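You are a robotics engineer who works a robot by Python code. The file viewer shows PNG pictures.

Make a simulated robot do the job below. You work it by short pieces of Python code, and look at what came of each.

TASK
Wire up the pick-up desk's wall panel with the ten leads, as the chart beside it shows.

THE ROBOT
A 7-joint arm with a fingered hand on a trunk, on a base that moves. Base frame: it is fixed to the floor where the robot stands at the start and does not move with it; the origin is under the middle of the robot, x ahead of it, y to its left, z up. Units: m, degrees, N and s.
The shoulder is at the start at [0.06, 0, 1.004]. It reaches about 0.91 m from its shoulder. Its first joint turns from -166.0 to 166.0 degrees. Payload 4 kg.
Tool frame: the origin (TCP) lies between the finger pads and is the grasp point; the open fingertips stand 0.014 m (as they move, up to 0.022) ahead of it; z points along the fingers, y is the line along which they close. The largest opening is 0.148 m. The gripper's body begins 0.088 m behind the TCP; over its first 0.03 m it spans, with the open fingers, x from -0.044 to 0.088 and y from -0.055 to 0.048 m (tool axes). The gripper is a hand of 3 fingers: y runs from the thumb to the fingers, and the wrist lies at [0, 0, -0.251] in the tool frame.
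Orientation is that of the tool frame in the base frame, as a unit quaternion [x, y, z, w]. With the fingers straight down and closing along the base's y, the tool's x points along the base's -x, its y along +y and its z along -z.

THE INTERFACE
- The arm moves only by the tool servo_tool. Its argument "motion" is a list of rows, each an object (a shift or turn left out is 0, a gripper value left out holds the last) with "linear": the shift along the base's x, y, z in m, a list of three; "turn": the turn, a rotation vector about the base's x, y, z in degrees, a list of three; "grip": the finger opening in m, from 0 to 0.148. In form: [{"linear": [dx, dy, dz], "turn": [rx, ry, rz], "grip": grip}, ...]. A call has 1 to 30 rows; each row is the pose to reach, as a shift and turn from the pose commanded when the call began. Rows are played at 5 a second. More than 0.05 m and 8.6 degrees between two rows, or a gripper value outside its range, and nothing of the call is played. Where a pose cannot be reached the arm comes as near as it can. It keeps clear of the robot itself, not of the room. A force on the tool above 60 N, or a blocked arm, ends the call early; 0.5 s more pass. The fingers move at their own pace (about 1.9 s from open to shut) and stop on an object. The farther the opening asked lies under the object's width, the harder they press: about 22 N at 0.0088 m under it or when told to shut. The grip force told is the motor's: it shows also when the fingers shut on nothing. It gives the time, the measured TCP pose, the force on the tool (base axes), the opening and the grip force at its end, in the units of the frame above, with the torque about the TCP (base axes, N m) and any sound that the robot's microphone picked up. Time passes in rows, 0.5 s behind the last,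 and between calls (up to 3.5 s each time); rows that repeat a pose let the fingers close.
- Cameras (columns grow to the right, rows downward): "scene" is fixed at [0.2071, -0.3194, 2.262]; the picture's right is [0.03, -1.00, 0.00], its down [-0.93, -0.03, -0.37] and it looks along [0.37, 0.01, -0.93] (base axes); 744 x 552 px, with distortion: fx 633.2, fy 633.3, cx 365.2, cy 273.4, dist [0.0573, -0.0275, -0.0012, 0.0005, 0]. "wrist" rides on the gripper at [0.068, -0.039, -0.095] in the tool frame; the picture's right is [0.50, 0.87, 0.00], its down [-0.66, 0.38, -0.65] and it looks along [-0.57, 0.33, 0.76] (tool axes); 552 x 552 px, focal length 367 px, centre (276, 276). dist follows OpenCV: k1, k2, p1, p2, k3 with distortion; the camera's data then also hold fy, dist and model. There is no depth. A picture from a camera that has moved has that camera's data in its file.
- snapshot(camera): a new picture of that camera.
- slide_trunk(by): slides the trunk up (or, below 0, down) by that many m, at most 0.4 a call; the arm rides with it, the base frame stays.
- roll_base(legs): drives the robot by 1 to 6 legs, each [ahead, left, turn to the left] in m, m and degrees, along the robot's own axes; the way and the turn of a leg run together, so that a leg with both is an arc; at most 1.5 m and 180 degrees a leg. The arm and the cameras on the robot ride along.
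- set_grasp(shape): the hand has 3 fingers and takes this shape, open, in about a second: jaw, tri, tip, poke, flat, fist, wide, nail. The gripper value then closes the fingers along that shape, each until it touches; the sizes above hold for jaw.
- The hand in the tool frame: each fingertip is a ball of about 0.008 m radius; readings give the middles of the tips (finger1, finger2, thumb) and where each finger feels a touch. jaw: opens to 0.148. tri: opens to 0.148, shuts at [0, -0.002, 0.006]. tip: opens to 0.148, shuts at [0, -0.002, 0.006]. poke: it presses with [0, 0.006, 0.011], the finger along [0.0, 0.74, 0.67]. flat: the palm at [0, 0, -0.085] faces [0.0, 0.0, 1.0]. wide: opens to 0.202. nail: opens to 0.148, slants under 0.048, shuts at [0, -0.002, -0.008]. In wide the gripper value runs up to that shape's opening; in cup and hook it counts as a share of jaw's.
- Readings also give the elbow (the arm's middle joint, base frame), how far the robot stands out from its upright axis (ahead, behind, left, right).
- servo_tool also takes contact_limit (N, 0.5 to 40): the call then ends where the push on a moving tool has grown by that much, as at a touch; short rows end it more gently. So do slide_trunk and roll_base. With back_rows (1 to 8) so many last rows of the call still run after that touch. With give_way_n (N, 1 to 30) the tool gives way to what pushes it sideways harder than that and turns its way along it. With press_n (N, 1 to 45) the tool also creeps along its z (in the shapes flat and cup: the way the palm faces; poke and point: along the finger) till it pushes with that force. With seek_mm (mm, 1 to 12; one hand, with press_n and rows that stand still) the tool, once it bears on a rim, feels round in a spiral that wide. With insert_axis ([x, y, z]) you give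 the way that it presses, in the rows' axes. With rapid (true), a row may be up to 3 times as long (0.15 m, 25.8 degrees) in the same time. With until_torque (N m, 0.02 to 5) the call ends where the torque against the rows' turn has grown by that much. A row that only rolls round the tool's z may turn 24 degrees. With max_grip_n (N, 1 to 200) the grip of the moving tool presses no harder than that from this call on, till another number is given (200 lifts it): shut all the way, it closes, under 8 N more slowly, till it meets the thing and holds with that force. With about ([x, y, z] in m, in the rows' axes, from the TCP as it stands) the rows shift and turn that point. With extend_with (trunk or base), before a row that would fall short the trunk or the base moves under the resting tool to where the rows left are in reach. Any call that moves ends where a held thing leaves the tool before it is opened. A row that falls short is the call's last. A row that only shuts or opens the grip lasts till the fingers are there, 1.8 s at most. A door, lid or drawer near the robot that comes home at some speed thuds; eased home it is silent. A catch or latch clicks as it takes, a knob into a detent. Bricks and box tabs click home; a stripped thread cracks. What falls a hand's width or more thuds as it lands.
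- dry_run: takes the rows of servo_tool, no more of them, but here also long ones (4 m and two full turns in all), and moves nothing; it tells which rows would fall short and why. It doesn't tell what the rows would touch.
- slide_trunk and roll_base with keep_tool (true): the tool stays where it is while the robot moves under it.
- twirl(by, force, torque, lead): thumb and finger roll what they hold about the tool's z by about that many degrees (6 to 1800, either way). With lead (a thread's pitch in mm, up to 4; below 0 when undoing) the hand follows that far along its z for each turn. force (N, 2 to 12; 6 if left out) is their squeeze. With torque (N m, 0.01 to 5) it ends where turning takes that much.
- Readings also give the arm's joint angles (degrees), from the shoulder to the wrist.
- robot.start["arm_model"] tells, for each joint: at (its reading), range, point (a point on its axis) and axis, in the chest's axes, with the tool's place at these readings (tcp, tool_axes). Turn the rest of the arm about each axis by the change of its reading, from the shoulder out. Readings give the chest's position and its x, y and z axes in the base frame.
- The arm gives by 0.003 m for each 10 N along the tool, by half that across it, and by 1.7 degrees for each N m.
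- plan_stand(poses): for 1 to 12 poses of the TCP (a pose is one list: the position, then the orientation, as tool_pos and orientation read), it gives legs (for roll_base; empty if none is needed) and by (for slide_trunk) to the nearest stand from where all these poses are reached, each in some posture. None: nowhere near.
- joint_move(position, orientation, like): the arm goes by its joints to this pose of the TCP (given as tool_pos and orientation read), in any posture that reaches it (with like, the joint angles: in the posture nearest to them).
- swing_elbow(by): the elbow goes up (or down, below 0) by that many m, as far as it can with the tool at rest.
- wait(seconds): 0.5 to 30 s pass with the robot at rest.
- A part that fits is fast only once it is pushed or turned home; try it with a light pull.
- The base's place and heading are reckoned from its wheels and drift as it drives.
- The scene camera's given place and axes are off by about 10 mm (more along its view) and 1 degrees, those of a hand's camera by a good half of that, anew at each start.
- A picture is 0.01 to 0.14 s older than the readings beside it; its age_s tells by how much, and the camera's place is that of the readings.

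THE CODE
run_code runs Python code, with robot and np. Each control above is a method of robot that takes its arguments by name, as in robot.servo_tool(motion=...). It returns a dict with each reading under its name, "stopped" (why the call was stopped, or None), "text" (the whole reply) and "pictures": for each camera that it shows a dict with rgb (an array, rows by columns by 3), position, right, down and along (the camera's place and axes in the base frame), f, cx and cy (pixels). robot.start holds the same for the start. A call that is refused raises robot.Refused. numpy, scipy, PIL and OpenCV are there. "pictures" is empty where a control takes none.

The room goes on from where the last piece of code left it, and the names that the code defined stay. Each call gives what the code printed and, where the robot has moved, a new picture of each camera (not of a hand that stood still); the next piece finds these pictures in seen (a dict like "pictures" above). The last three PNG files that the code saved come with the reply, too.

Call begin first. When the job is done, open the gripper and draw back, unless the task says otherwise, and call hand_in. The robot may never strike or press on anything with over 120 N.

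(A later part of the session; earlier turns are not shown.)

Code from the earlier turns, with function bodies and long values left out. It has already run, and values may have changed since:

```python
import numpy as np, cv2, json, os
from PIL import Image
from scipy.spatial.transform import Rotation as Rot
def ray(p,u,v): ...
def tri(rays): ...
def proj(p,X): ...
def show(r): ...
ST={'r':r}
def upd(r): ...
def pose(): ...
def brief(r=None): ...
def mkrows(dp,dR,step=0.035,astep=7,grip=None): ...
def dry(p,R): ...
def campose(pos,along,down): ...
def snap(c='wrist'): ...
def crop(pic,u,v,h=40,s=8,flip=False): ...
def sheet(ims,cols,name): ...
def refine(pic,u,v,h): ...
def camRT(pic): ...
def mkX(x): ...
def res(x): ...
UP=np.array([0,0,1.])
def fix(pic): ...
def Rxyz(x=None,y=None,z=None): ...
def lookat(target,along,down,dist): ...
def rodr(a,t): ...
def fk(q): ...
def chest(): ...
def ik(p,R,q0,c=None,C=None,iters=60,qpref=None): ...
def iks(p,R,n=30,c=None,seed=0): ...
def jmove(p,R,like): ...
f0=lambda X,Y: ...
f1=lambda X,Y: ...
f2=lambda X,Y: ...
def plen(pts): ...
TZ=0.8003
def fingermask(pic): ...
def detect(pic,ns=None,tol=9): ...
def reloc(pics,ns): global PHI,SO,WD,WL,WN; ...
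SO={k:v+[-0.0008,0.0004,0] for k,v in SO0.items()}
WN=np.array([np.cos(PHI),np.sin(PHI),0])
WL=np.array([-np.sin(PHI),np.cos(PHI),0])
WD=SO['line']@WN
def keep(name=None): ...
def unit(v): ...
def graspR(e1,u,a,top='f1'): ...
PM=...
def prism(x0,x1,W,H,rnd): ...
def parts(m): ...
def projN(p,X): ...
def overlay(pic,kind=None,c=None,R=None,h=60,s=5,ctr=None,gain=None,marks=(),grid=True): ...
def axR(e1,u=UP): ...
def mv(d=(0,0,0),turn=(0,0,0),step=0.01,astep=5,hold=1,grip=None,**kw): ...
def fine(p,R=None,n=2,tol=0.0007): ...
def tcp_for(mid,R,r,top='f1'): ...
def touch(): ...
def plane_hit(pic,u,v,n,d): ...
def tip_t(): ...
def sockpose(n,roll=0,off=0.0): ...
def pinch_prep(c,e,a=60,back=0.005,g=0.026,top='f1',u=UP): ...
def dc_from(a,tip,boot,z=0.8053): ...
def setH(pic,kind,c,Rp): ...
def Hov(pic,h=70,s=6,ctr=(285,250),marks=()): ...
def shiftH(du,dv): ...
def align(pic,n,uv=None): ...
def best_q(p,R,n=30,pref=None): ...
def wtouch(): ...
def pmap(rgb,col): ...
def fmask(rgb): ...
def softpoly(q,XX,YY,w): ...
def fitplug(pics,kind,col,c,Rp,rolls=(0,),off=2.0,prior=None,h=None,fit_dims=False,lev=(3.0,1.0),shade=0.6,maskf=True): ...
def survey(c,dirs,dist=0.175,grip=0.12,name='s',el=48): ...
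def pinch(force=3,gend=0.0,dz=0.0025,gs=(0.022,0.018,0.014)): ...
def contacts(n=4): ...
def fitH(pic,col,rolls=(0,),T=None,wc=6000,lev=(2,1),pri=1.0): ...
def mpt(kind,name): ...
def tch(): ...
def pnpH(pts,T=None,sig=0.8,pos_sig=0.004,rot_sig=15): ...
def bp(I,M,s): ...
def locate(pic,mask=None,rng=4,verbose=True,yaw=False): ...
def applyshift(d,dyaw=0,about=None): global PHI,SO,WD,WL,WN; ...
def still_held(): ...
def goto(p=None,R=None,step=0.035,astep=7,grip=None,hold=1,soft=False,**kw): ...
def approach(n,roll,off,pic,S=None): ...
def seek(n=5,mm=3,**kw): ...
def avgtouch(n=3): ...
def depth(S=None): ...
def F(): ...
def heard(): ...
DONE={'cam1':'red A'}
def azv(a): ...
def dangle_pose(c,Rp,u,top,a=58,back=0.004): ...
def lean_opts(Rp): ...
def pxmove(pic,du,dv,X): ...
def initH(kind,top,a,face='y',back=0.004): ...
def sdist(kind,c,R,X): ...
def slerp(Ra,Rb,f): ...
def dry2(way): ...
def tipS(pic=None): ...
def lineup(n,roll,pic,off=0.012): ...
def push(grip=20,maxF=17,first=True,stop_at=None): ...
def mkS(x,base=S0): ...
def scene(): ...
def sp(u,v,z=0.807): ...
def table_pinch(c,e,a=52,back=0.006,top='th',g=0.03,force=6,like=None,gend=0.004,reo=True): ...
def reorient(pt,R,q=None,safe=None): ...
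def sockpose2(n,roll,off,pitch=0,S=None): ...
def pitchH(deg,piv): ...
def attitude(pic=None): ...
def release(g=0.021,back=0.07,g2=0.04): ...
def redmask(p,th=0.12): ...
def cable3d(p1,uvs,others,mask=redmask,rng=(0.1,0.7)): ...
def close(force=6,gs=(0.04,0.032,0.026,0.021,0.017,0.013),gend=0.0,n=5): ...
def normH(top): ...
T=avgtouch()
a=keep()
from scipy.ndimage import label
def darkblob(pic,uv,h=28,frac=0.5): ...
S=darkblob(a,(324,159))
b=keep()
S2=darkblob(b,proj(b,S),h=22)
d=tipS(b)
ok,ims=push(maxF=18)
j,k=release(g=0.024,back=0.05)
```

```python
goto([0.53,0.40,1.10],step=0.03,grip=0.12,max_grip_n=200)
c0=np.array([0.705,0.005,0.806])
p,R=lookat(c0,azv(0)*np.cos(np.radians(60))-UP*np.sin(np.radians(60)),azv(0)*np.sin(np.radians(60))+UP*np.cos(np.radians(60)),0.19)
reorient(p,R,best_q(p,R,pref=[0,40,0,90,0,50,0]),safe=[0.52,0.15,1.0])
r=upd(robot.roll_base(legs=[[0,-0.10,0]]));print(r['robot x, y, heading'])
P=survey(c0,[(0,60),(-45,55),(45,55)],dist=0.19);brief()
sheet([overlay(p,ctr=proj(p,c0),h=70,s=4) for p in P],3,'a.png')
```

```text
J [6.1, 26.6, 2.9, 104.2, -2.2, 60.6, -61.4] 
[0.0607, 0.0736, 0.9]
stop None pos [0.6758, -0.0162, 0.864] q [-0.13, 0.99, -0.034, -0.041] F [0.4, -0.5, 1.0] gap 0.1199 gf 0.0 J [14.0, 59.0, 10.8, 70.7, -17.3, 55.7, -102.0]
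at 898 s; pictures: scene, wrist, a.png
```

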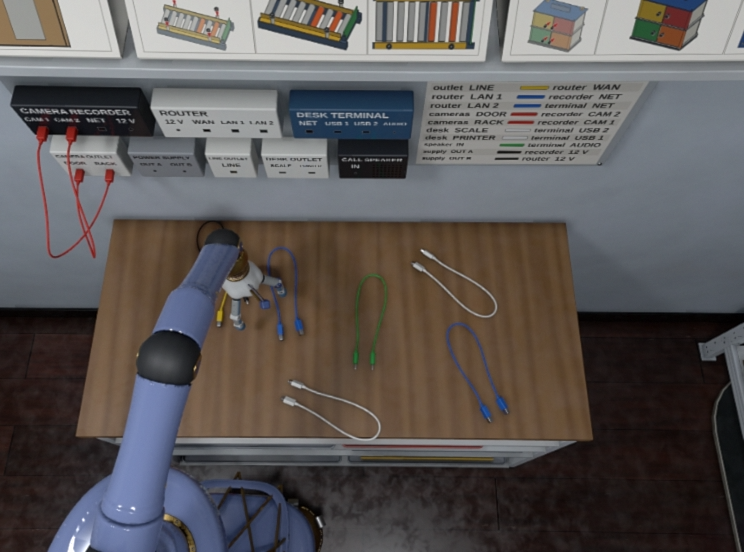

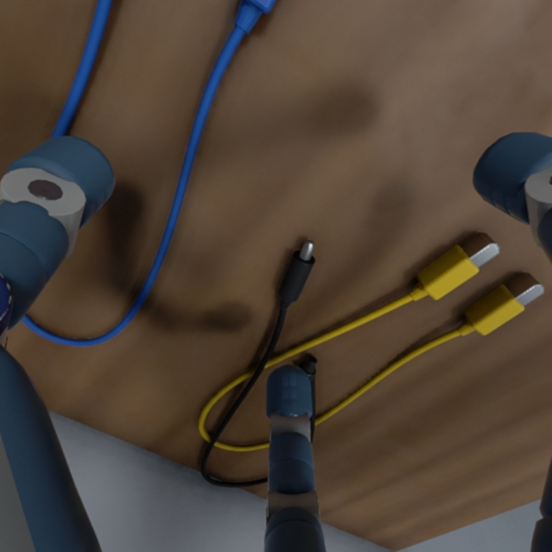

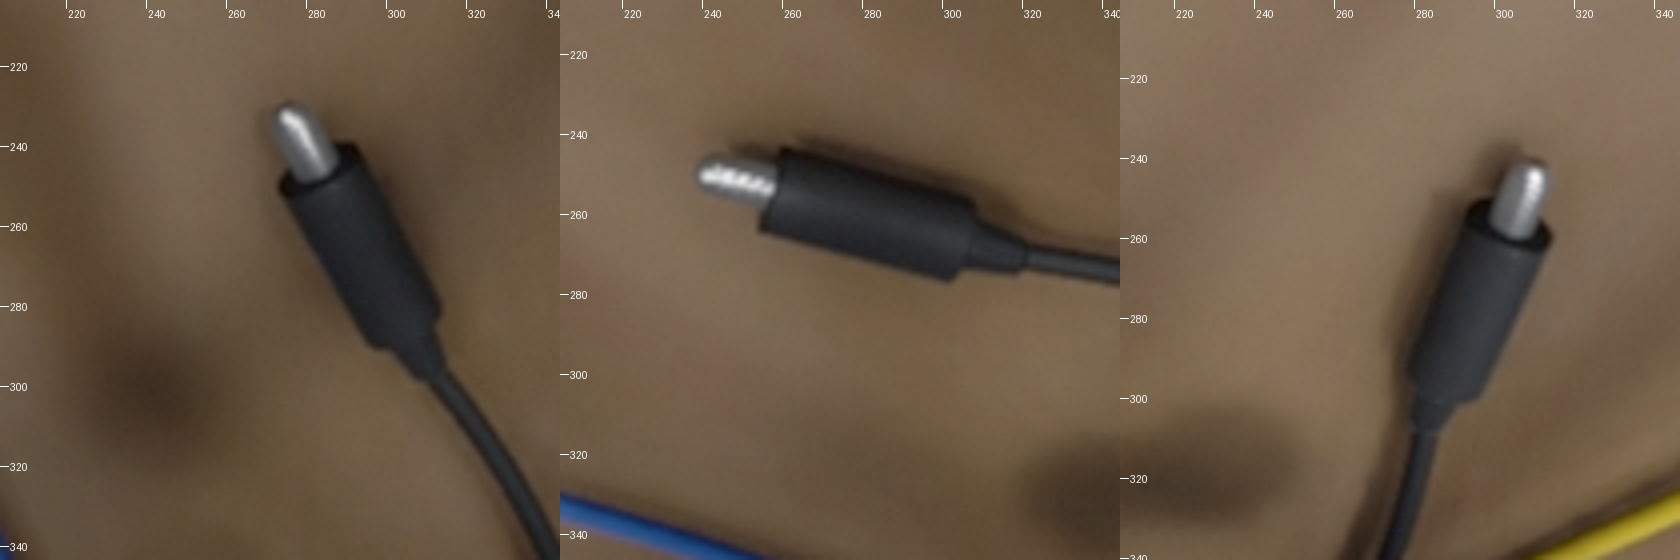

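```python
def dc_tri(P,tips,boots,kind='dc'):
    m=PM[kind];A,e1=tri([ray(p,*t) for p,t in zip(P,tips)]);B,e2=tri([ray(p,*t) for p,t in zip(P,boots)]);e=unit(A-B)
    print('tip',A,'boot',B,'len',round(np.linalg.norm(A-B),4),'err',np.round(e1,4),np.round(e2,4),'az',round(np.degrees(np.arctan2(e[1],e[0])),1))
    return (A-e*(m['L']/2+m['Ln']-m['Hn']/2)+B+e*(m['L']/2+m['Lb']))/2,e
c,e=dc_tri(P,[(277,235),(244,250),(308.5,246)],[(311.5,297),(321,271),(283.5,308.5)])
def nailR(e,flip=1):
    x=unit(np.array(e)*[1,1,0])*flip;z=-UP;return Rot.from_matrix(np.array([x,np.cross(z,x),z]).T)
Rn=nailR(e)
goto([c[0],c[1],0.89],Rn,grip=0.05)
r=upd(robot.set_grasp(shape='nail'));r=upd(robot.servo_tool(motion=[{'grip':0.022}]*8));print(r['text'])
```

```text
tip [0.6831 0.0059 0.8057] boot [0.7191 0.0248 0.8066] len 0.0407 err [0.0005 0.0004 0.0005] [0.0003 0.0002 0.0005] az -152.4
time: 904.5
tool_pos: [0.7, 0.0142, 0.8911]
orientation: [-0.242, 0.97, -0.001, 0.0]
contact_force: [-0.1, 0.9, 1.1]
mean force: [0.03, 0.07, 0.04]
torque: [-0.01, 0.0, -0.01]
finger_gap: 0.0211
gripper_force: 0.1
shape: nail
fingertips: [[0.0172, 0.0096, -0.0078], [-0.0176, 0.0097, -0.0083], [-0.0002, -0.0198, -0.0086]]
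joint angles: [16.1, 57.5, 16.9, 69.3, -17.4, 55.6, -114.0]
elbow: [0.4139, 0.0028, 1.2966]
joints allow a turn about the tool's z of: [320.0, -70.0]
trunk travel left (down, up): [-0.58, 0.01]
robot x, y, heading: [0.0607, 0.074, 0.9]
stands out: [0.69, 0.331, 0.325, 0.325]
chest position: [0.0593, 0.0741, 1.1455]
chest axes: [[0.9999, 0.0137, -0.0001], [-0.0137, 0.9999, 0.0], [0.0001, 0.0, 1.0]]
at 905 s; pictures: scene, wrist
```

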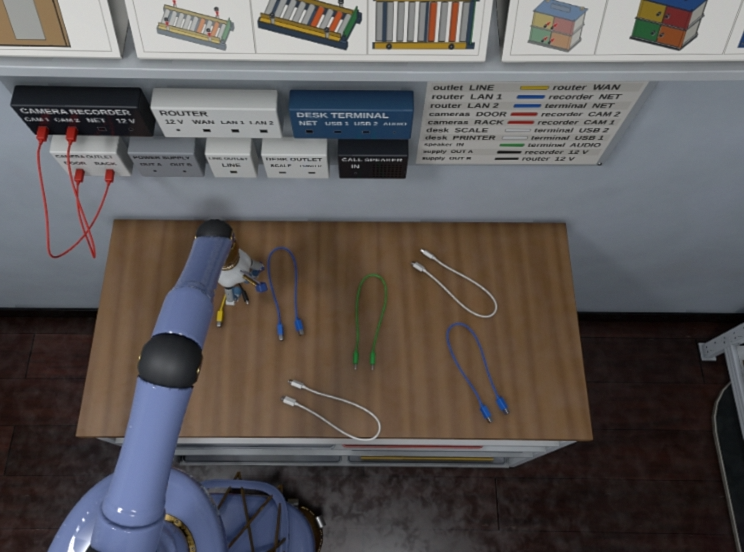

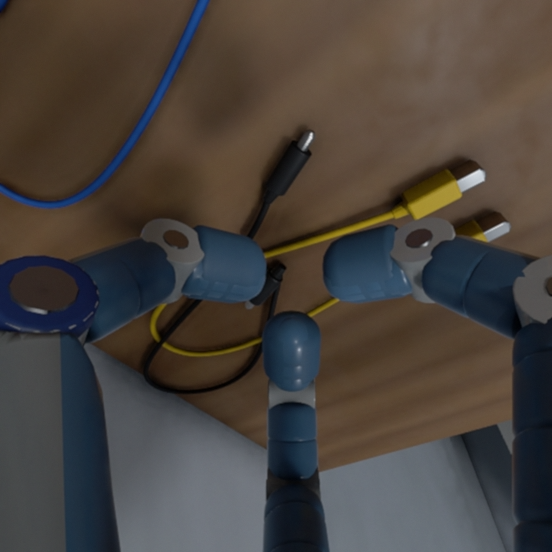

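```python
def nail_pick(c,Rn,z0=None,lift=0.03,force=5):
    z0=TZ if z0 is None else z0
    p=c-Rn.apply([0,-0.004,0]);p[2]=z0+0.025;goto(p,Rn,step=0.015);fine(p,Rn)
    r=mv([0,0,-0.019],step=0.004,contact_limit=2);i1=keep();print('z',i1['tp'][2]-z0,r['stopped'])
    r=upd(robot.servo_tool(motion=[{'linear':[0,0,0]}]*4,press_n=3));touch();print('z',pose()[0][2]-z0)
    r=upd(robot.servo_tool(motion=[{'grip':0.0}]*8,press_n=3,max_grip_n=force));touch();i2=keep();print('z',pose()[0][2]-z0)
    r=mv([0,0,lift],step=0.008);touch();return i1,i2,keep()
ims=nail_pick(c,Rn)
sheet([overlay(p,'dc',c,axR(e),h=80,s=3,ctr=(290,285)) for p in ims],3,'a.png')
```

```text
z 0.00584634245071447 None
tips [[0.0172, 0.0096, -0.0078], [-0.0176, 0.0097, -0.0083], [-0.0002, -0.0198, -0.0086]] touch None gap 0.0211 gf 0.0 F [0.4, -0.4, -0.9] [0.05, -0.15, 0.07] stop None
z 0.0028000000000000247
tips [[0.012, 0.0071, -0.0091], [-0.0132, 0.0082, -0.0085], [0.0005, -0.0148, -0.0088]] touch [[0.0111, 0.0013, -0.0062], [-0.0097, 0.0016, -0.0064], [0.0001, -0.0096, -0.0074]] gap 0.0153 gf 4.8 F [0.0, 0.4, 3.5] [-0.39, 0.31, 2.88] stop None
z 0.00019999999999997797
tips [[0.0114, 0.0065, -0.0075], [-0.0126, 0.0081, -0.0077], [-0.0006, -0.0149, -0.0082]] touch [[0.0112, 0.0, -0.004], [-0.0102, 0.002, -0.0057], [0.0015, -0.0101, -0.0065]] gap 0.0145 gf 3.3 F [0.1, -0.4, -0.1] None stop None
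at 913 s; pictures: scene, wrist, a.png
```

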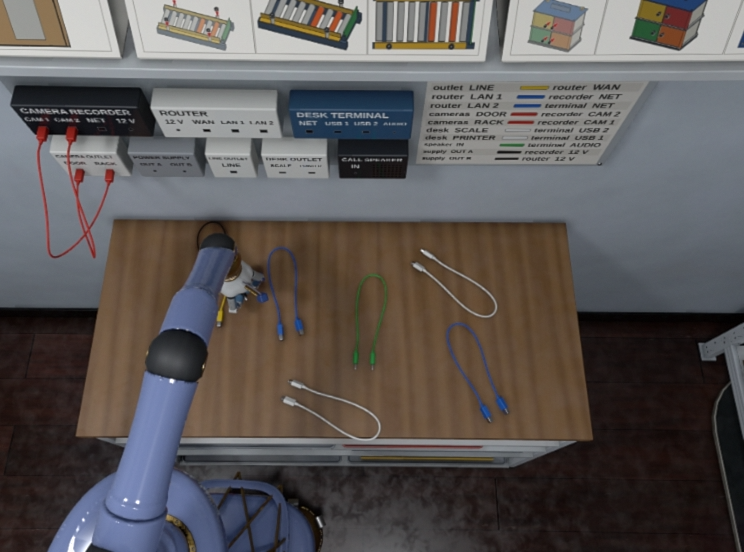

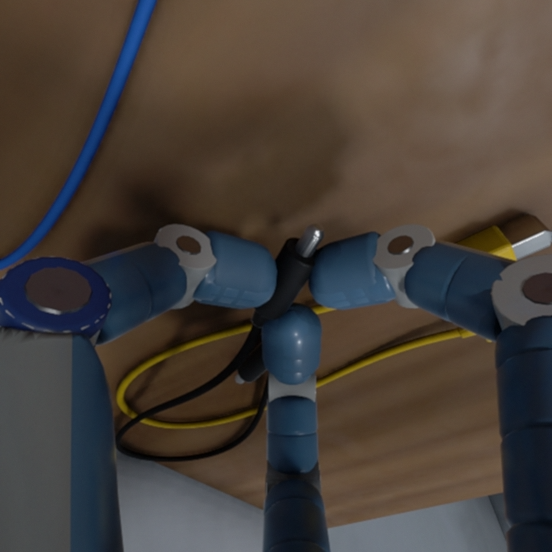

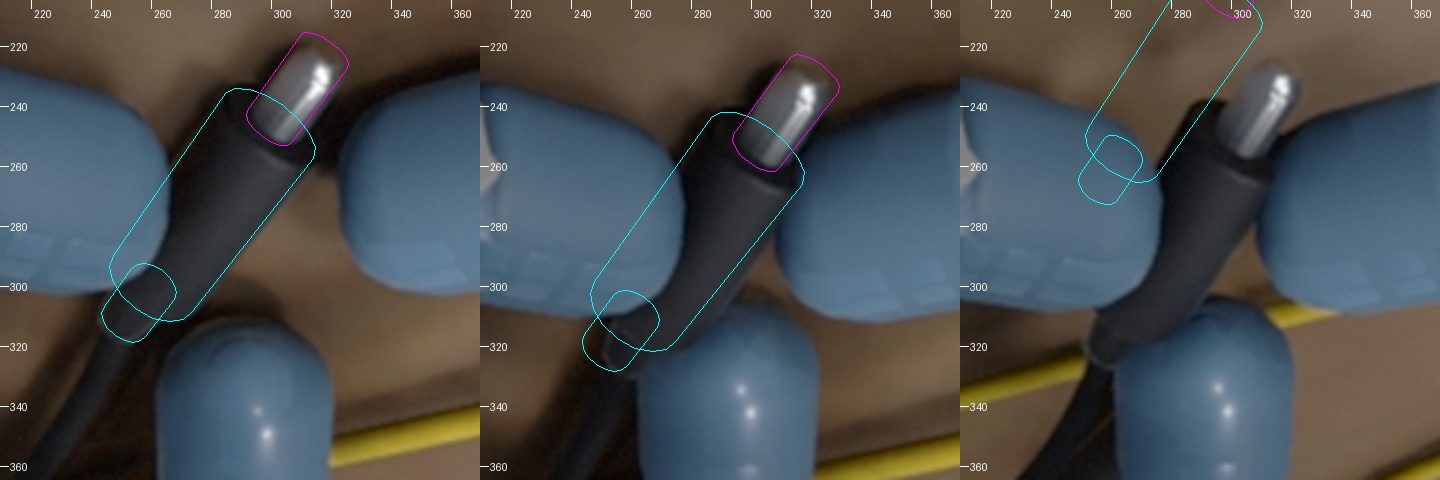

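```python
mv([0,0,-0.018],step=0.008);ims=[]
for i in range(4):
    T=avgtouch(4);print(ST['r']['time'],[np.round(t*1000,1) for t in T],ST['r']['finger_gap'],ST['r']['gripper_force']);ims.append(overlay(keep(),h=70,s=3,ctr=(290,285)))
sheet(ims,4,'a.png')
```

```text
916.9 [array([11. ,  0. , -4.2]), array([-10. ,   2. ,  -5.8]), array([  1., -10.,  -6.])] 0.0145 3.0
918.9 [array([11. ,  0.1, -4. ]), array([-10.1,   2.2,  -6.1]), array([  1.1, -10. ,  -5.9])] 0.0145 3.7
920.9 [array([10.8, -0. , -3.7]), array([-9.8,  1.8, -6.2]), array([  1. , -10. ,  -5.9])] 0.0145 2.9
923.0 [array([11.2,  0.3, -3.8]), array([-10.1,   2. ,  -6.2]), array([ 0.9, -9.8, -5.9])] 0.0145 3.7
at 923 s; pictures: scene, wrist, a.png
```

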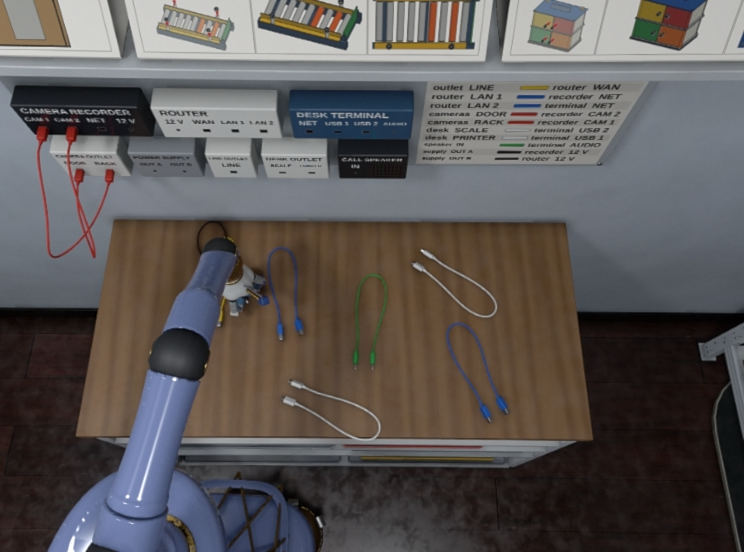

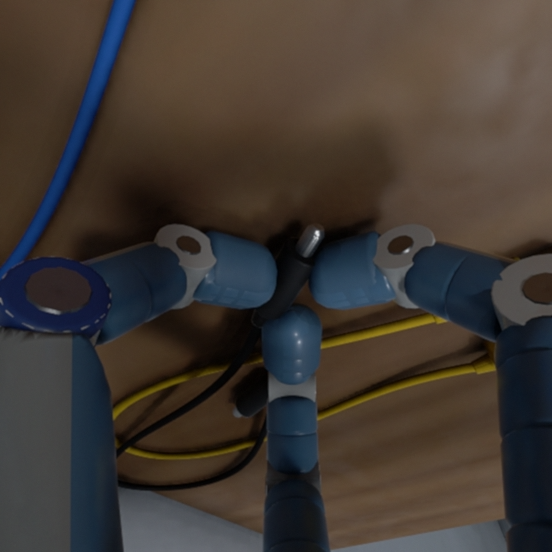

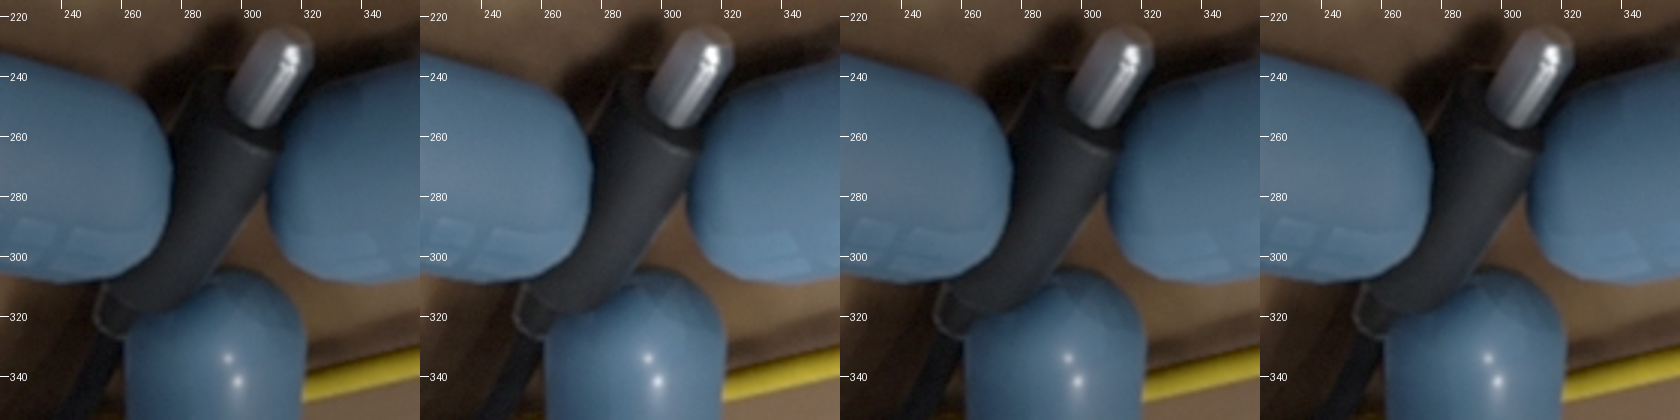

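```python
def nailT(az,tilt,flip=1):
    R=nailR(azv(az),flip);e=azv(az)
    Q=Rot.from_rotvec(e*np.radians(tilt));
    if (Q*R).apply([0,0,1])[0]<R.apply([0,0,1])[0]: Q=Q.inv()
    return Q*R
way=[(np.array([0.70,0.015,0.87]),nailT(-140,0)),(np.array([0.70,0.01,1.0]),nailT(-110,30)),(np.array([0.72,0.02,1.18]),nailT(-90,60)),(np.array([0.72,0.02,1.33]),nailT(-90,60)),(np.array([0.54,0.03,1.33]),nailT(-90,60)),(np.array([0.53,0.15,1.33]),nailT(-90,60))]
print(dry2(way))
for p,R in way[:4]:
    goto(p,R,step=0.018,astep=4,hold=0);print([np.round(t*1000,1) for t in tch()],ST['r']['gripper_force'])
    if len(tch())<3: break
```

```text
every row is in reach
[array([11.1,  0.3, -3.7]), array([-9.9,  2. , -6.3]), array([ 1.2, -9.3, -6.5])] 3.1
[array([11.1,  0. , -3.6]), array([-10.3,   2.1,  -4.7]), array([ 1.5, -8.5, -6.6])] 3.4
[array([12.6,  0.2, -4.5]), array([-10.5,   2.2,  -4. ]), array([ 1.4, -8.3, -6.1])] 3.9
[array([11.4, -0.5, -3.3]), array([-9.7,  2.1, -3.3]), array([ 0.1, -9.4, -5.9])] 5.4
at 932 s; pictures: scene, wrist
```

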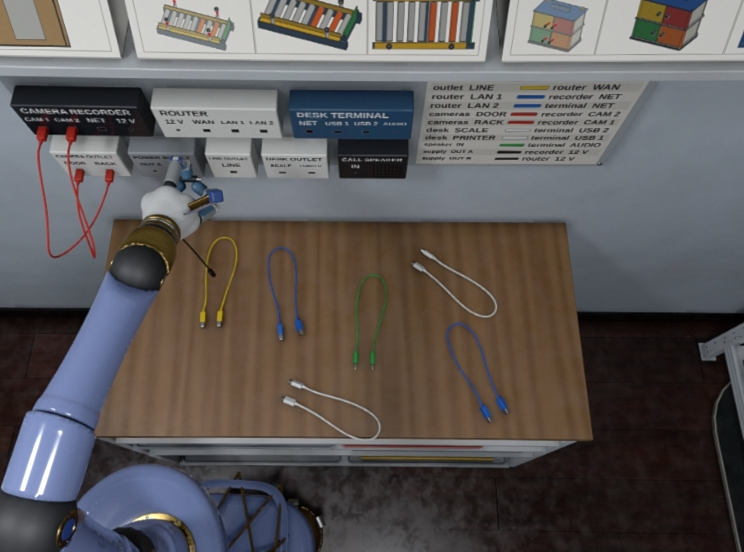

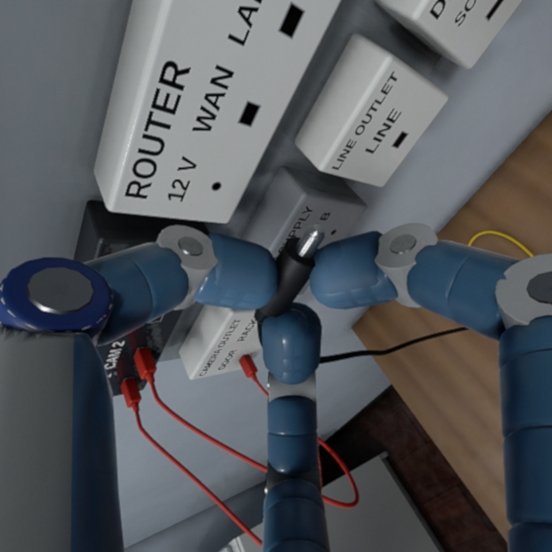

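```python
way=[(np.array([0.55,0.03,1.32]),nailT(-90,60)),(np.array([0.55,0.15,1.31]),nailT(-90,60)),(np.array([0.55,0.15,1.27]),nailT(-90,60)),(np.array([0.55,0.08,1.17]),nailT(-90,50)),(np.array([0.545,-0.02,1.0]),nailT(-95,25)),(np.array([0.54,-0.09,0.88]),nailT(-100,0))]
for p,R in way:
    goto(p,R,step=0.025,astep=5,hold=0);print([np.round(t*1000,1) for t in tch()],ST['r']['gripper_force'])
    if len(tch())<3: break
```

```text
[array([11.5, -0.4, -4.4]), array([-10.1,   0.7,  -2.5]), array([ 0.6, -8.9, -6.5])] 4.6
goto err 0.0186 0.1 [24.4, -27.6, 25.5, 125.9, -161.4, -19.7, -8.0]
Traceback (most recent call last):
  File "code140", line 3, in <module>
    goto(p,R,step=0.025,astep=5,hold=0);print([np.round(t*1000,1) for t in tch()],ST['r']['gripper_force'])
    ~~~~^^^^^^^^^^^^^^^^^^^^^^^^^^^^^^^
  File "code60", line 20, in goto
    if not soft and (e>0.015 or ea>4): raise RuntimeError('fell short')
                                       ^^^^^^^^^^^^^^^^^^^^^^^^^^^^^^^^
RuntimeError: fell short
at 936 s; pictures: scene, wrist
```

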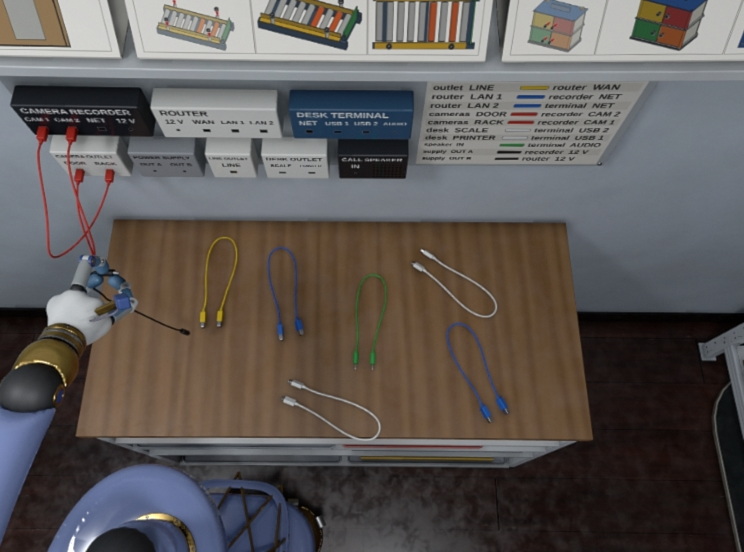

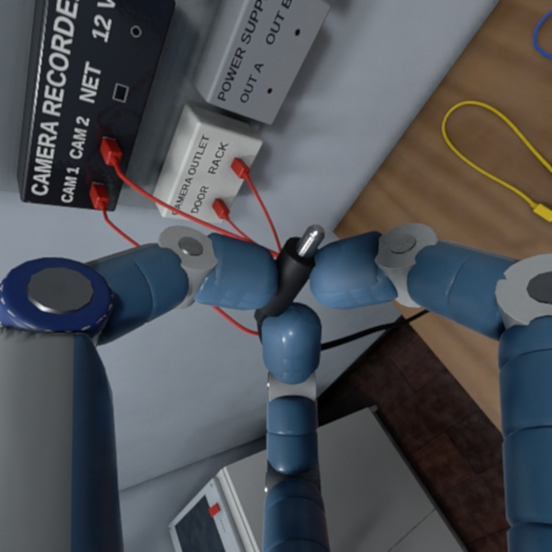

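```python
way=[(np.array([0.53,0.21,1.31]),nailT(-90,50)),(np.array([0.53,0.21,1.26]),nailT(-90,50)),(np.array([0.54,0.12,1.17]),nailT(-90,40)),(np.array([0.545,-0.02,1.0]),nailT(-95,20)),(np.array([0.54,-0.09,0.88]),nailT(-100,0))]
for p,R in way:
    goto(p,R,step=0.025,astep=5,hold=1,soft=True);print([np.round(t*1000,1) for t in tch()],ST['r']['gripper_force'])
    if len(tch())<3: break
brief()
```

```text
goto err 0.0813 9.9 [24.2, -27.5, 25.2, 125.9, -161.3, -19.8, -8.2]
[array([12.4,  0.8, -4.8]), array([-9.7,  0.9, -2.2]), array([ 1.6, -8.9, -4.8])] 5.1
goto err 0.0952 9.9 [24.2, -27.5, 25.2, 125.9, -161.3, -19.8, -8.2]
[array([11.4,  0.9, -4.8]), array([-9.8,  1.1, -3. ]), array([ 2.1, -8.6, -4.8])] 5.3
[array([12.4,  0.5, -3.4]), array([-10.1,   1. ,  -2.9]), array([ 1.6, -8.8, -4.5])] 5.0
[array([11.8, -0.5, -4.7]), array([-10.3,   0.8,  -3.4]), array([ 0.6, -8.8, -5.9])] 4.9
[array([12.8,  0.1, -4.4]), array([-9.7,  0.3, -3.8]), array([  0.6, -10.1,  -5.8])] 5.0
stop None pos [0.5409, -0.0889, 0.8805] q [-0.642, 0.766, -0.002, 0.0] F [-0.6, -0.3, 0.4] gap 0.0144 gf 5.0 J [157.9, -61.1, 118.4, 107.0, -113.7, -57.1, -59.6]
at 947 s; pictures: scene, wrist
```

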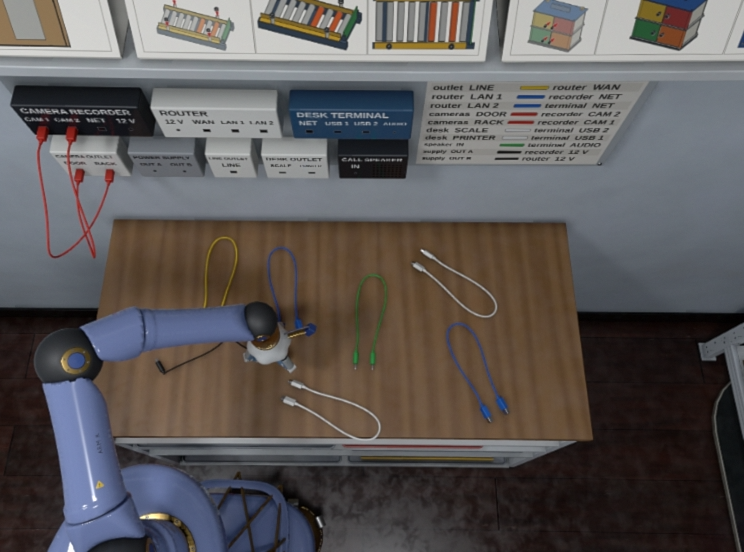

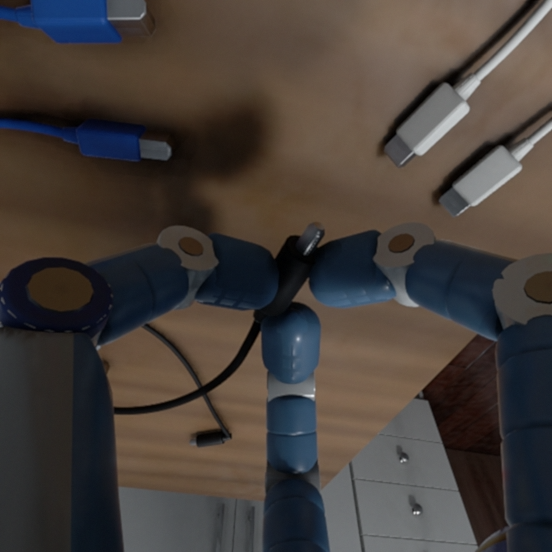

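```python
goto([0.545,-0.21,0.86],nailT(-95,0),step=0.02,soft=True)
goto([0.525,-0.06,0.83],nailT(-105,0),step=0.02,soft=True)
def nail_put(z0=None):
    z0=TZ if z0 is None else z0
    p,R=pose();goto([p[0],p[1],z0+0.012],step=0.008)
    r=mv([0,0,-0.012],step=0.002,contact_limit=1.5);print('z',pose()[0][2]-z0)
    upd(robot.servo_tool(motion=[{'grip':g,'linear':[0,0,0.001]} for g in (0.016,0.019,0.022,0.025,0.025,0.025)],max_grip_n=200))
    i=keep();mv([0,0,0.06],step=0.012);return i
i=nail_put();a=keep()
```

```text
goto err 0.0402 1.8 [164.0, -83.6, 100.8, 98.1, -94.9, -78.1, -73.4]
z 0.0025999999999999357
at 956 s; pictures: scene, wrist
```

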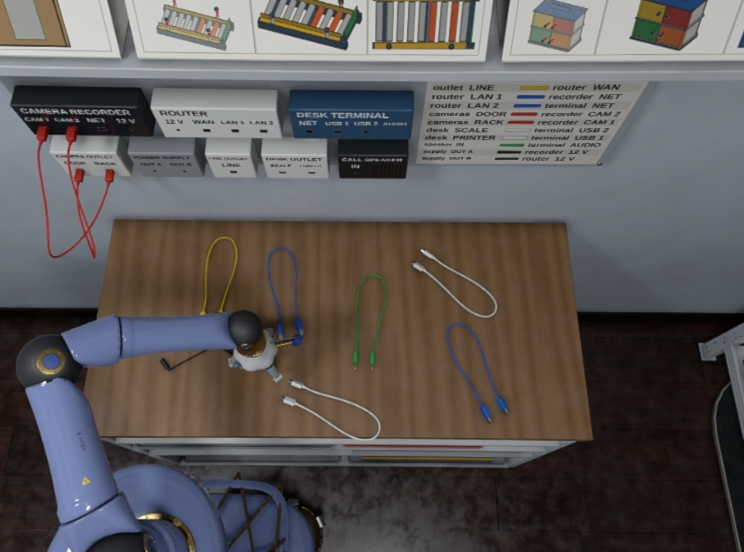

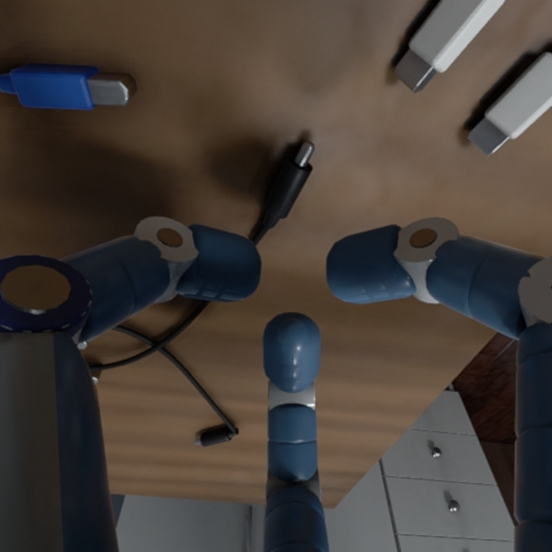

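```python
goto(pose()[0]+[0,0,0.09]);upd(robot.set_grasp(shape='jaw'))
cU=np.array([0.495,-0.115,0.807])
def svpose(c,az,el,dist):
    az,e_=np.radians(az),np.radians(el);hd=np.array([np.cos(az),np.sin(az),0]);return lookat(c,hd*np.cos(e_)-UP*np.sin(e_),hd*np.sin(e_)+UP*np.cos(e_),dist)
p,R=svpose(cU,20,55,0.2)
reorient(p,R,best_q(p,R,pref=[-10,40,-10,100,0,50,-60]),safe=[0.52,-0.05,0.98])
P=survey(cU,[(20,55),(-40,55),(-100,55)],dist=0.2);brief()
sheet([overlay(p,ctr=proj(p,cU),h=165,s=2) for p in P],3,'a.png')
```

```text
J [8.1, 27.0, -9.7, 107.8, 0.9, 50.1, -97.3] 
stop None pos [0.5081, -0.0728, 0.8722] q [0.903, 0.425, 0.031, -0.043] F [0.5, -0.1, -0.5] gap 0.1197 gf 0.1 J [1.3, 42.0, -29.5, 113.6, 43.3, 38.3, -20.8]
at 970 s; pictures: scene, wrist, a.png
```

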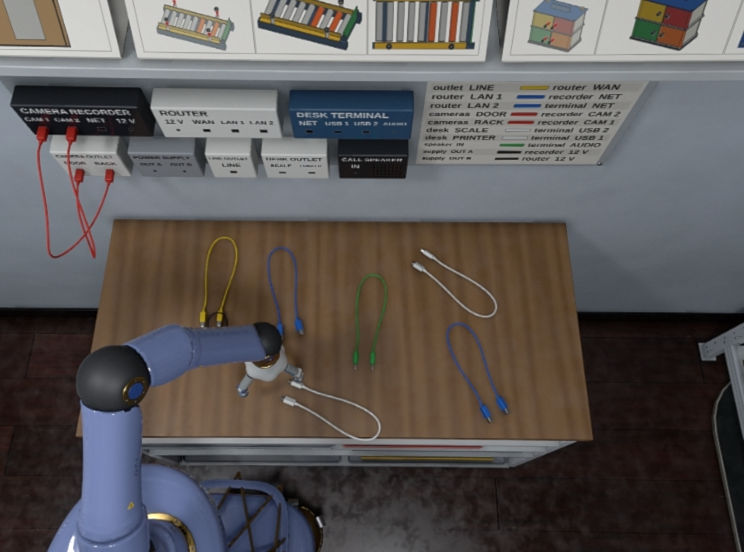

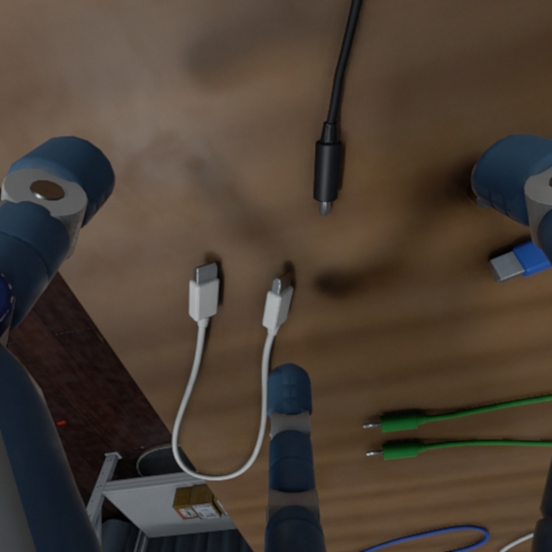

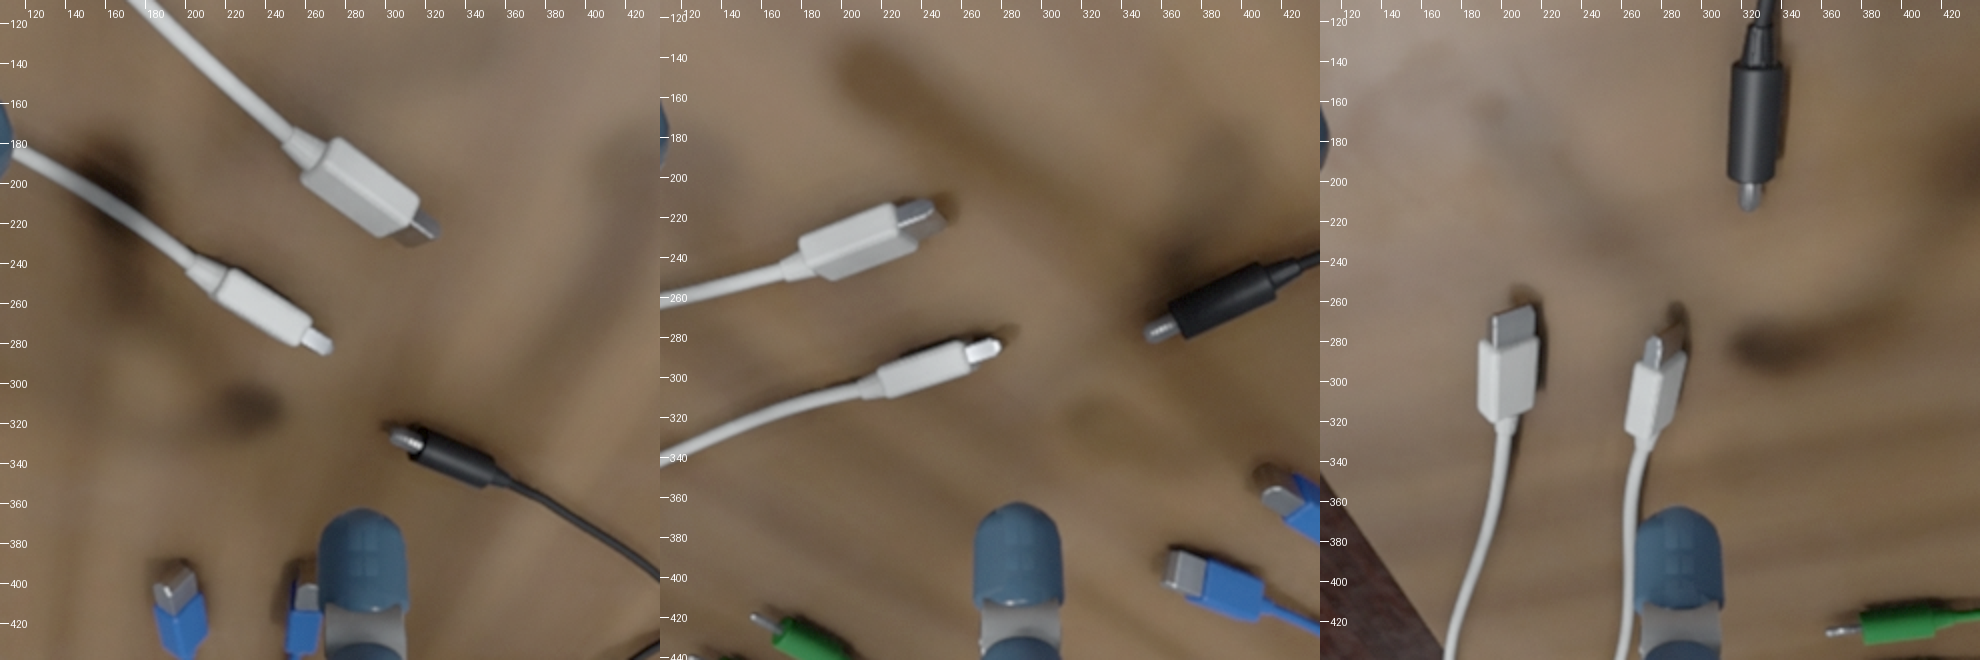

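```python
PU=P
cK,eK=dc_tri(P,[(306,325.5),(356,278.5),(324,210)],[(361,352),(426,243),(329,122)])
cB=np.array([0.615,-0.09,0.807])
PB=survey(cB,[(-60,55),(0,55),(55,55)],dist=0.18);brief()
sheet([overlay(p,ctr=proj(p,cB),h=70,s=4) for p in PB],3,'a.png')
sheet([Image.fromarray((pmap(p['rgb'],'blue')*255).astype(np.uint8)).convert('RGB') for p in PB],3,'b.png')
```

```text
tip [ 0.5252 -0.0825  0.8056] boot [ 0.5308 -0.0424  0.8073] len 0.0406 err [0.0002 0.0003 0.0003] [0.0016 0.0017 0.0005] az -97.9
stop None pos [0.5936, -0.1124, 0.8572] q [-0.218, 0.974, -0.037, -0.038] F [0.3, 1.1, -0.1] gap 0.1197 gf 0.1 J [17.0, 50.4, -3.5, 90.2, -4.9, 41.0, -130.0]
at 978 s; pictures: scene, wrist, a.png, b.png
```

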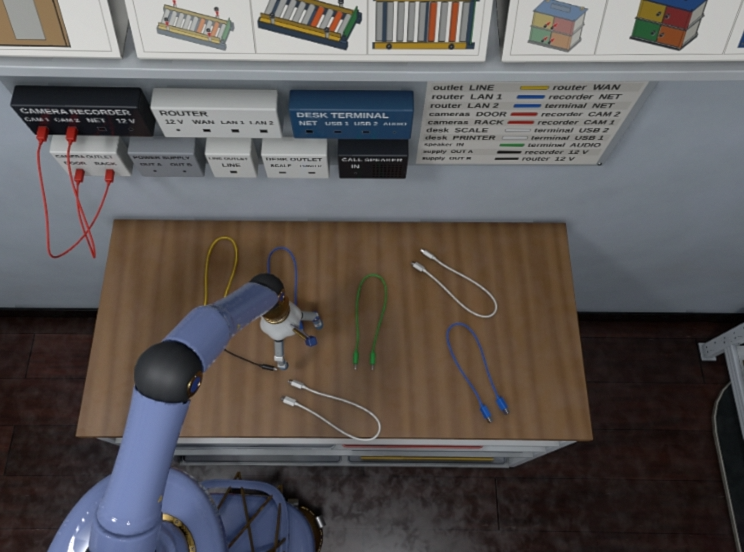

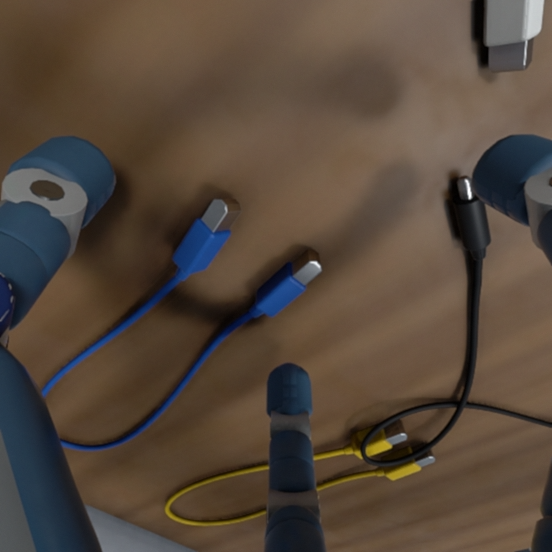

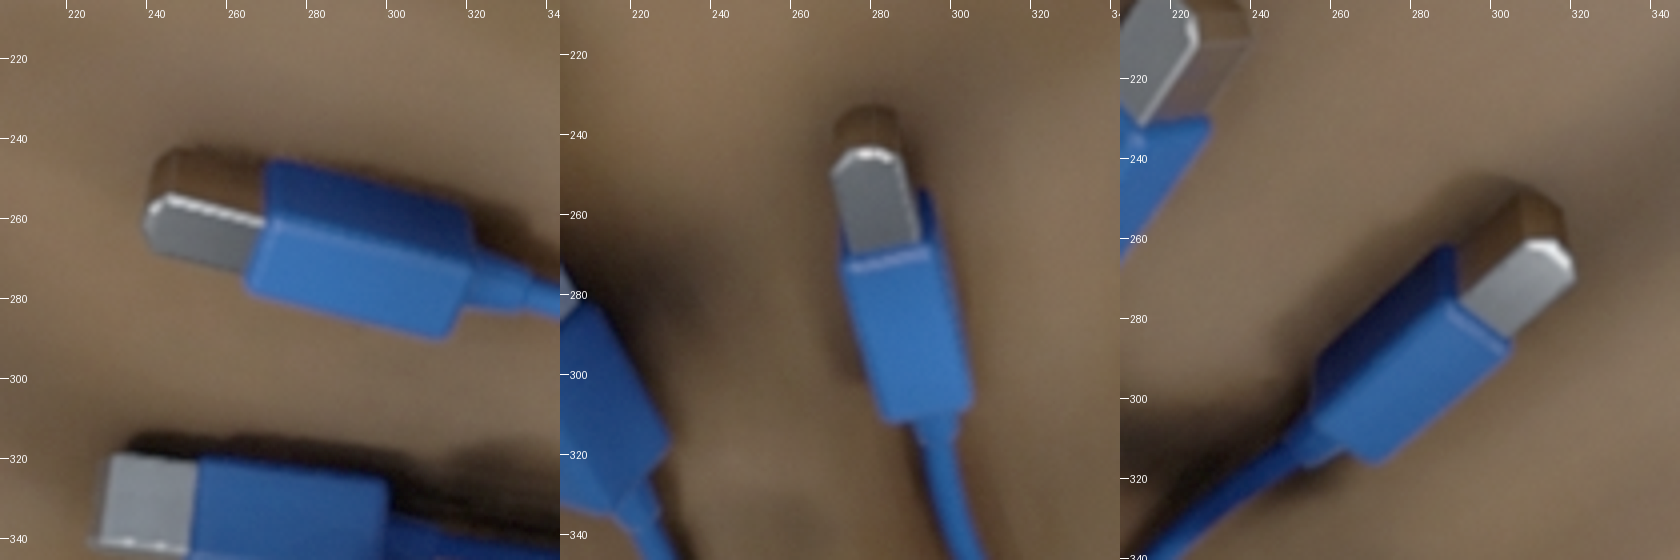

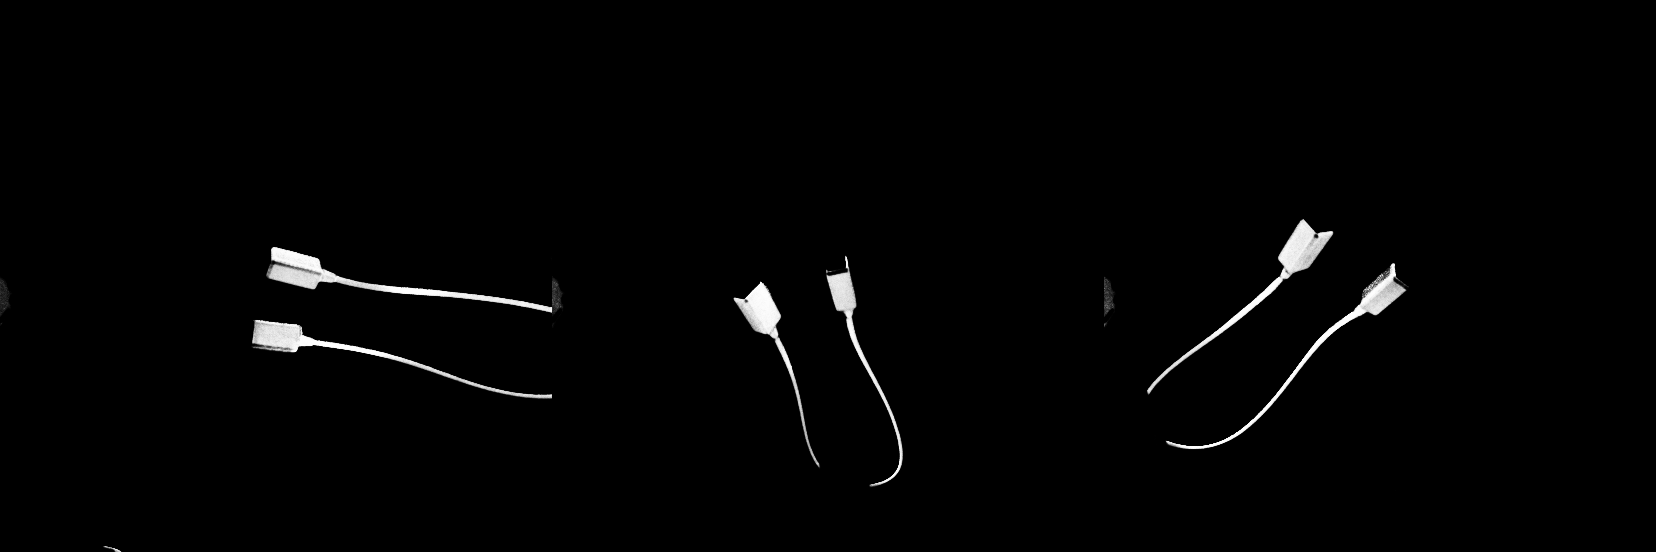

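```python
A,_=tri([ray(PB[0],267,269),ray(PB[1],284,270),ray(PB[2],297,282)]);B,_=tri([ray(PB[0],317,281),ray(PB[1],295,309),ray(PB[2],265,310)]);e=unit(A-B);print(A,B)
cB,RB=fitplug(PB,'rj','blue',(A+B)/2-UP*0.0068,axR(e),rolls=(90,),off=0.8)
sheet([overlay(p,'rj',cB,RB,h=60,s=4) for p in PB],3,'a.png')
eB=unit(RB.apply([1,0,0])*[1,1,0]);print(np.degrees(np.arctan2(-eB[1],-eB[0])))
cK=PK=None
cK,eK=dc_tri([PU[0],PU[1],PU[2],PB[2]],[(306,325.5),(356,278.5),(324,210),(463,183)],[(361,352),(426,243),(329,122),(478,260)])
R1=graspR(eK*[1,1,0],UP,50,'th');R2=graspR(-eB,UP,50,'th')
for R,c_ in((R1,cK),(R2,cB)):
    for l in iks(c_+[0,0,0.01],R,20)[:3]: print(round(l[0]),l[1].round(0))
```

```text
[ 0.6076 -0.0842  0.8135] [ 0.6309 -0.0784  0.8133]
fit c [ 0.6219 -0.0811  0.8051] e [-0.977  -0.2097  0.0378] roll 93.0 off [-1.1  0.7 -0.9 -0.1  1.2  2.2] costs [(573, 93)]
12.114163542105203
tip [ 0.5254 -0.0822  0.8058] boot [ 0.5317 -0.0419  0.807 ] len 0.0408 err [0.0005 0.0003 0.0004 0.0009] [0.0012 0.0024 0.0007 0.0019] az -98.8
45 [-10.  61.  -5. 102. -58.  53. -22.]
45 [-10.  61.  -5. 102. -58.  53. -22.]
45 [ -4.  61.   2. 102. -64.  58. -19.]
30 [ 19.  59. -15. 117. 133.  55.  16.]
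30 [ 42.  58.  10. 117. 134.  40.  -3.]
30 [ 37.  58.   4. 117. 133.  44.   2.]
at 978 s; pictures: a.png
```

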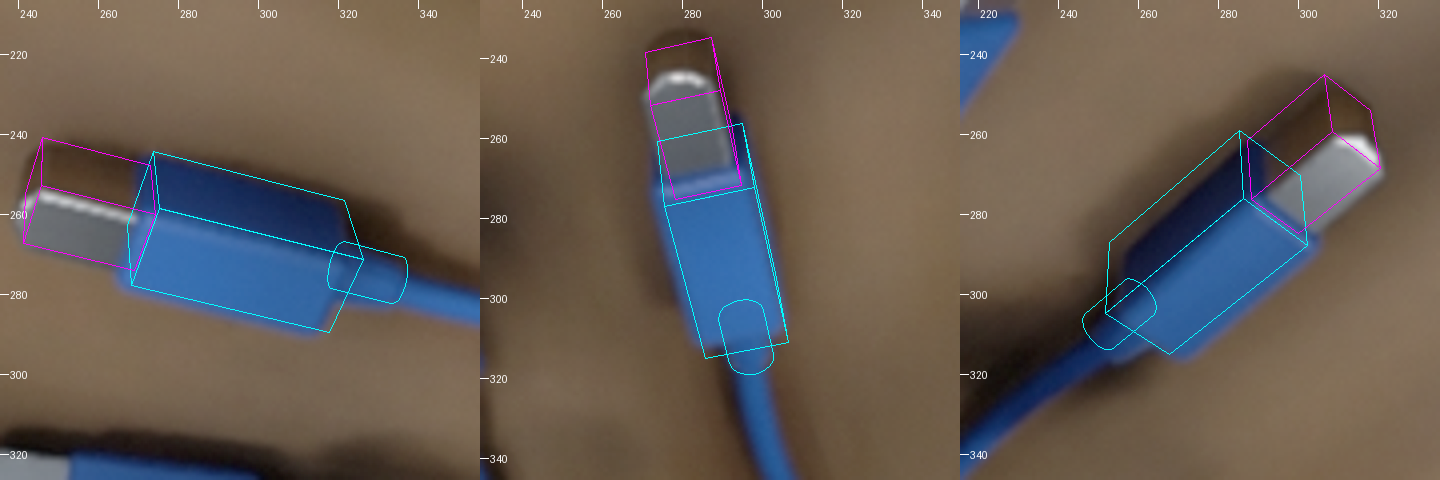

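```python
eB=unit((A-B)*[1,1,0]);N=A+eB*0.006;print(N)
R1=graspR(eK*[1,1,0],UP,50,'f1');R2=graspR(-eB,UP,50,'f1')
for l in iks(cK+[0,0,0.01],R1,20)[:6]: print(round(l[0]),l[1].round(0))
for l in iks(N+[0,0,0.01],R2,20)[:6]: print(round(l[0]),l[1].round(0))
```

```text
[ 0.6017 -0.0856  0.8135]
45 [  5.  62.  14. 102. 107. -66.  45.]
39 [  15.   66.   27.  102.  -81.   76. -133.]
38 [   9.   63.   19.  102.  -76.   70. -134.]
36 [  18.   67.   30.  102.  -84.   79. -132.]
34 [  -2.   61.    5.  102.  -66.   59. -138.]
34 [ 20.  68.  33. 102.  94. -81.  48.]
27 [ 60.  61.  26. 120. -46. -31.  42.]
27 [  32.   56.   -4.  120.  128.   50. -113.]
27 [ 58.  60.  24. 120. -46. -32.  44.]
27 [  39.   56.    3.  120.  129.   45. -118.]
27 [  5.  64. -33. 120. 132.  69. -94.]
27 [  33.   56.   -2.  120.  128.   49. -114.]
at 978 s; pictures: none, as the robot has not moved
```

```python
p=cK+R1.apply([0,0,-0.01])+[0,0,0.06]
reorient(p,R1,[5,62,14,102,107,-66,45],safe=[0.53,-0.06,0.96])
goto(p+[0,0,0.03],R1,grip=0.028,max_grip_n=200)
pg,R=pinch_prep(cK.copy(),unit(eK*[1,1,0]),a=50,back=0.005,g=0.028,top='f1');a=keep()
print(dry2([(pg+[0,0,0.02],R1),(np.array([0.55,-0.08,0.835]),slerp(R1,R2,0.6)),(N+[0,0,0.02],R2)]))
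overlay(a,'dc',cK,axR(eK),h=90,s=4).save('a.png');brief()
```

```text
J [7.4, 41.4, 17.0, 108.9, 116.5, -71.3, 31.4] 
every row is in reach
stop None pos [0.5292, -0.0622, 0.8333] q [0.75, -0.51, 0.186, 0.378] F [-0.4, -1.4, -0.4] gap 0.0273 gf 0.0 J [4.8, 59.4, 13.5, 103.9, 108.1, -65.5, 44.0]
at 986 s; pictures: scene, wrist, a.png
```

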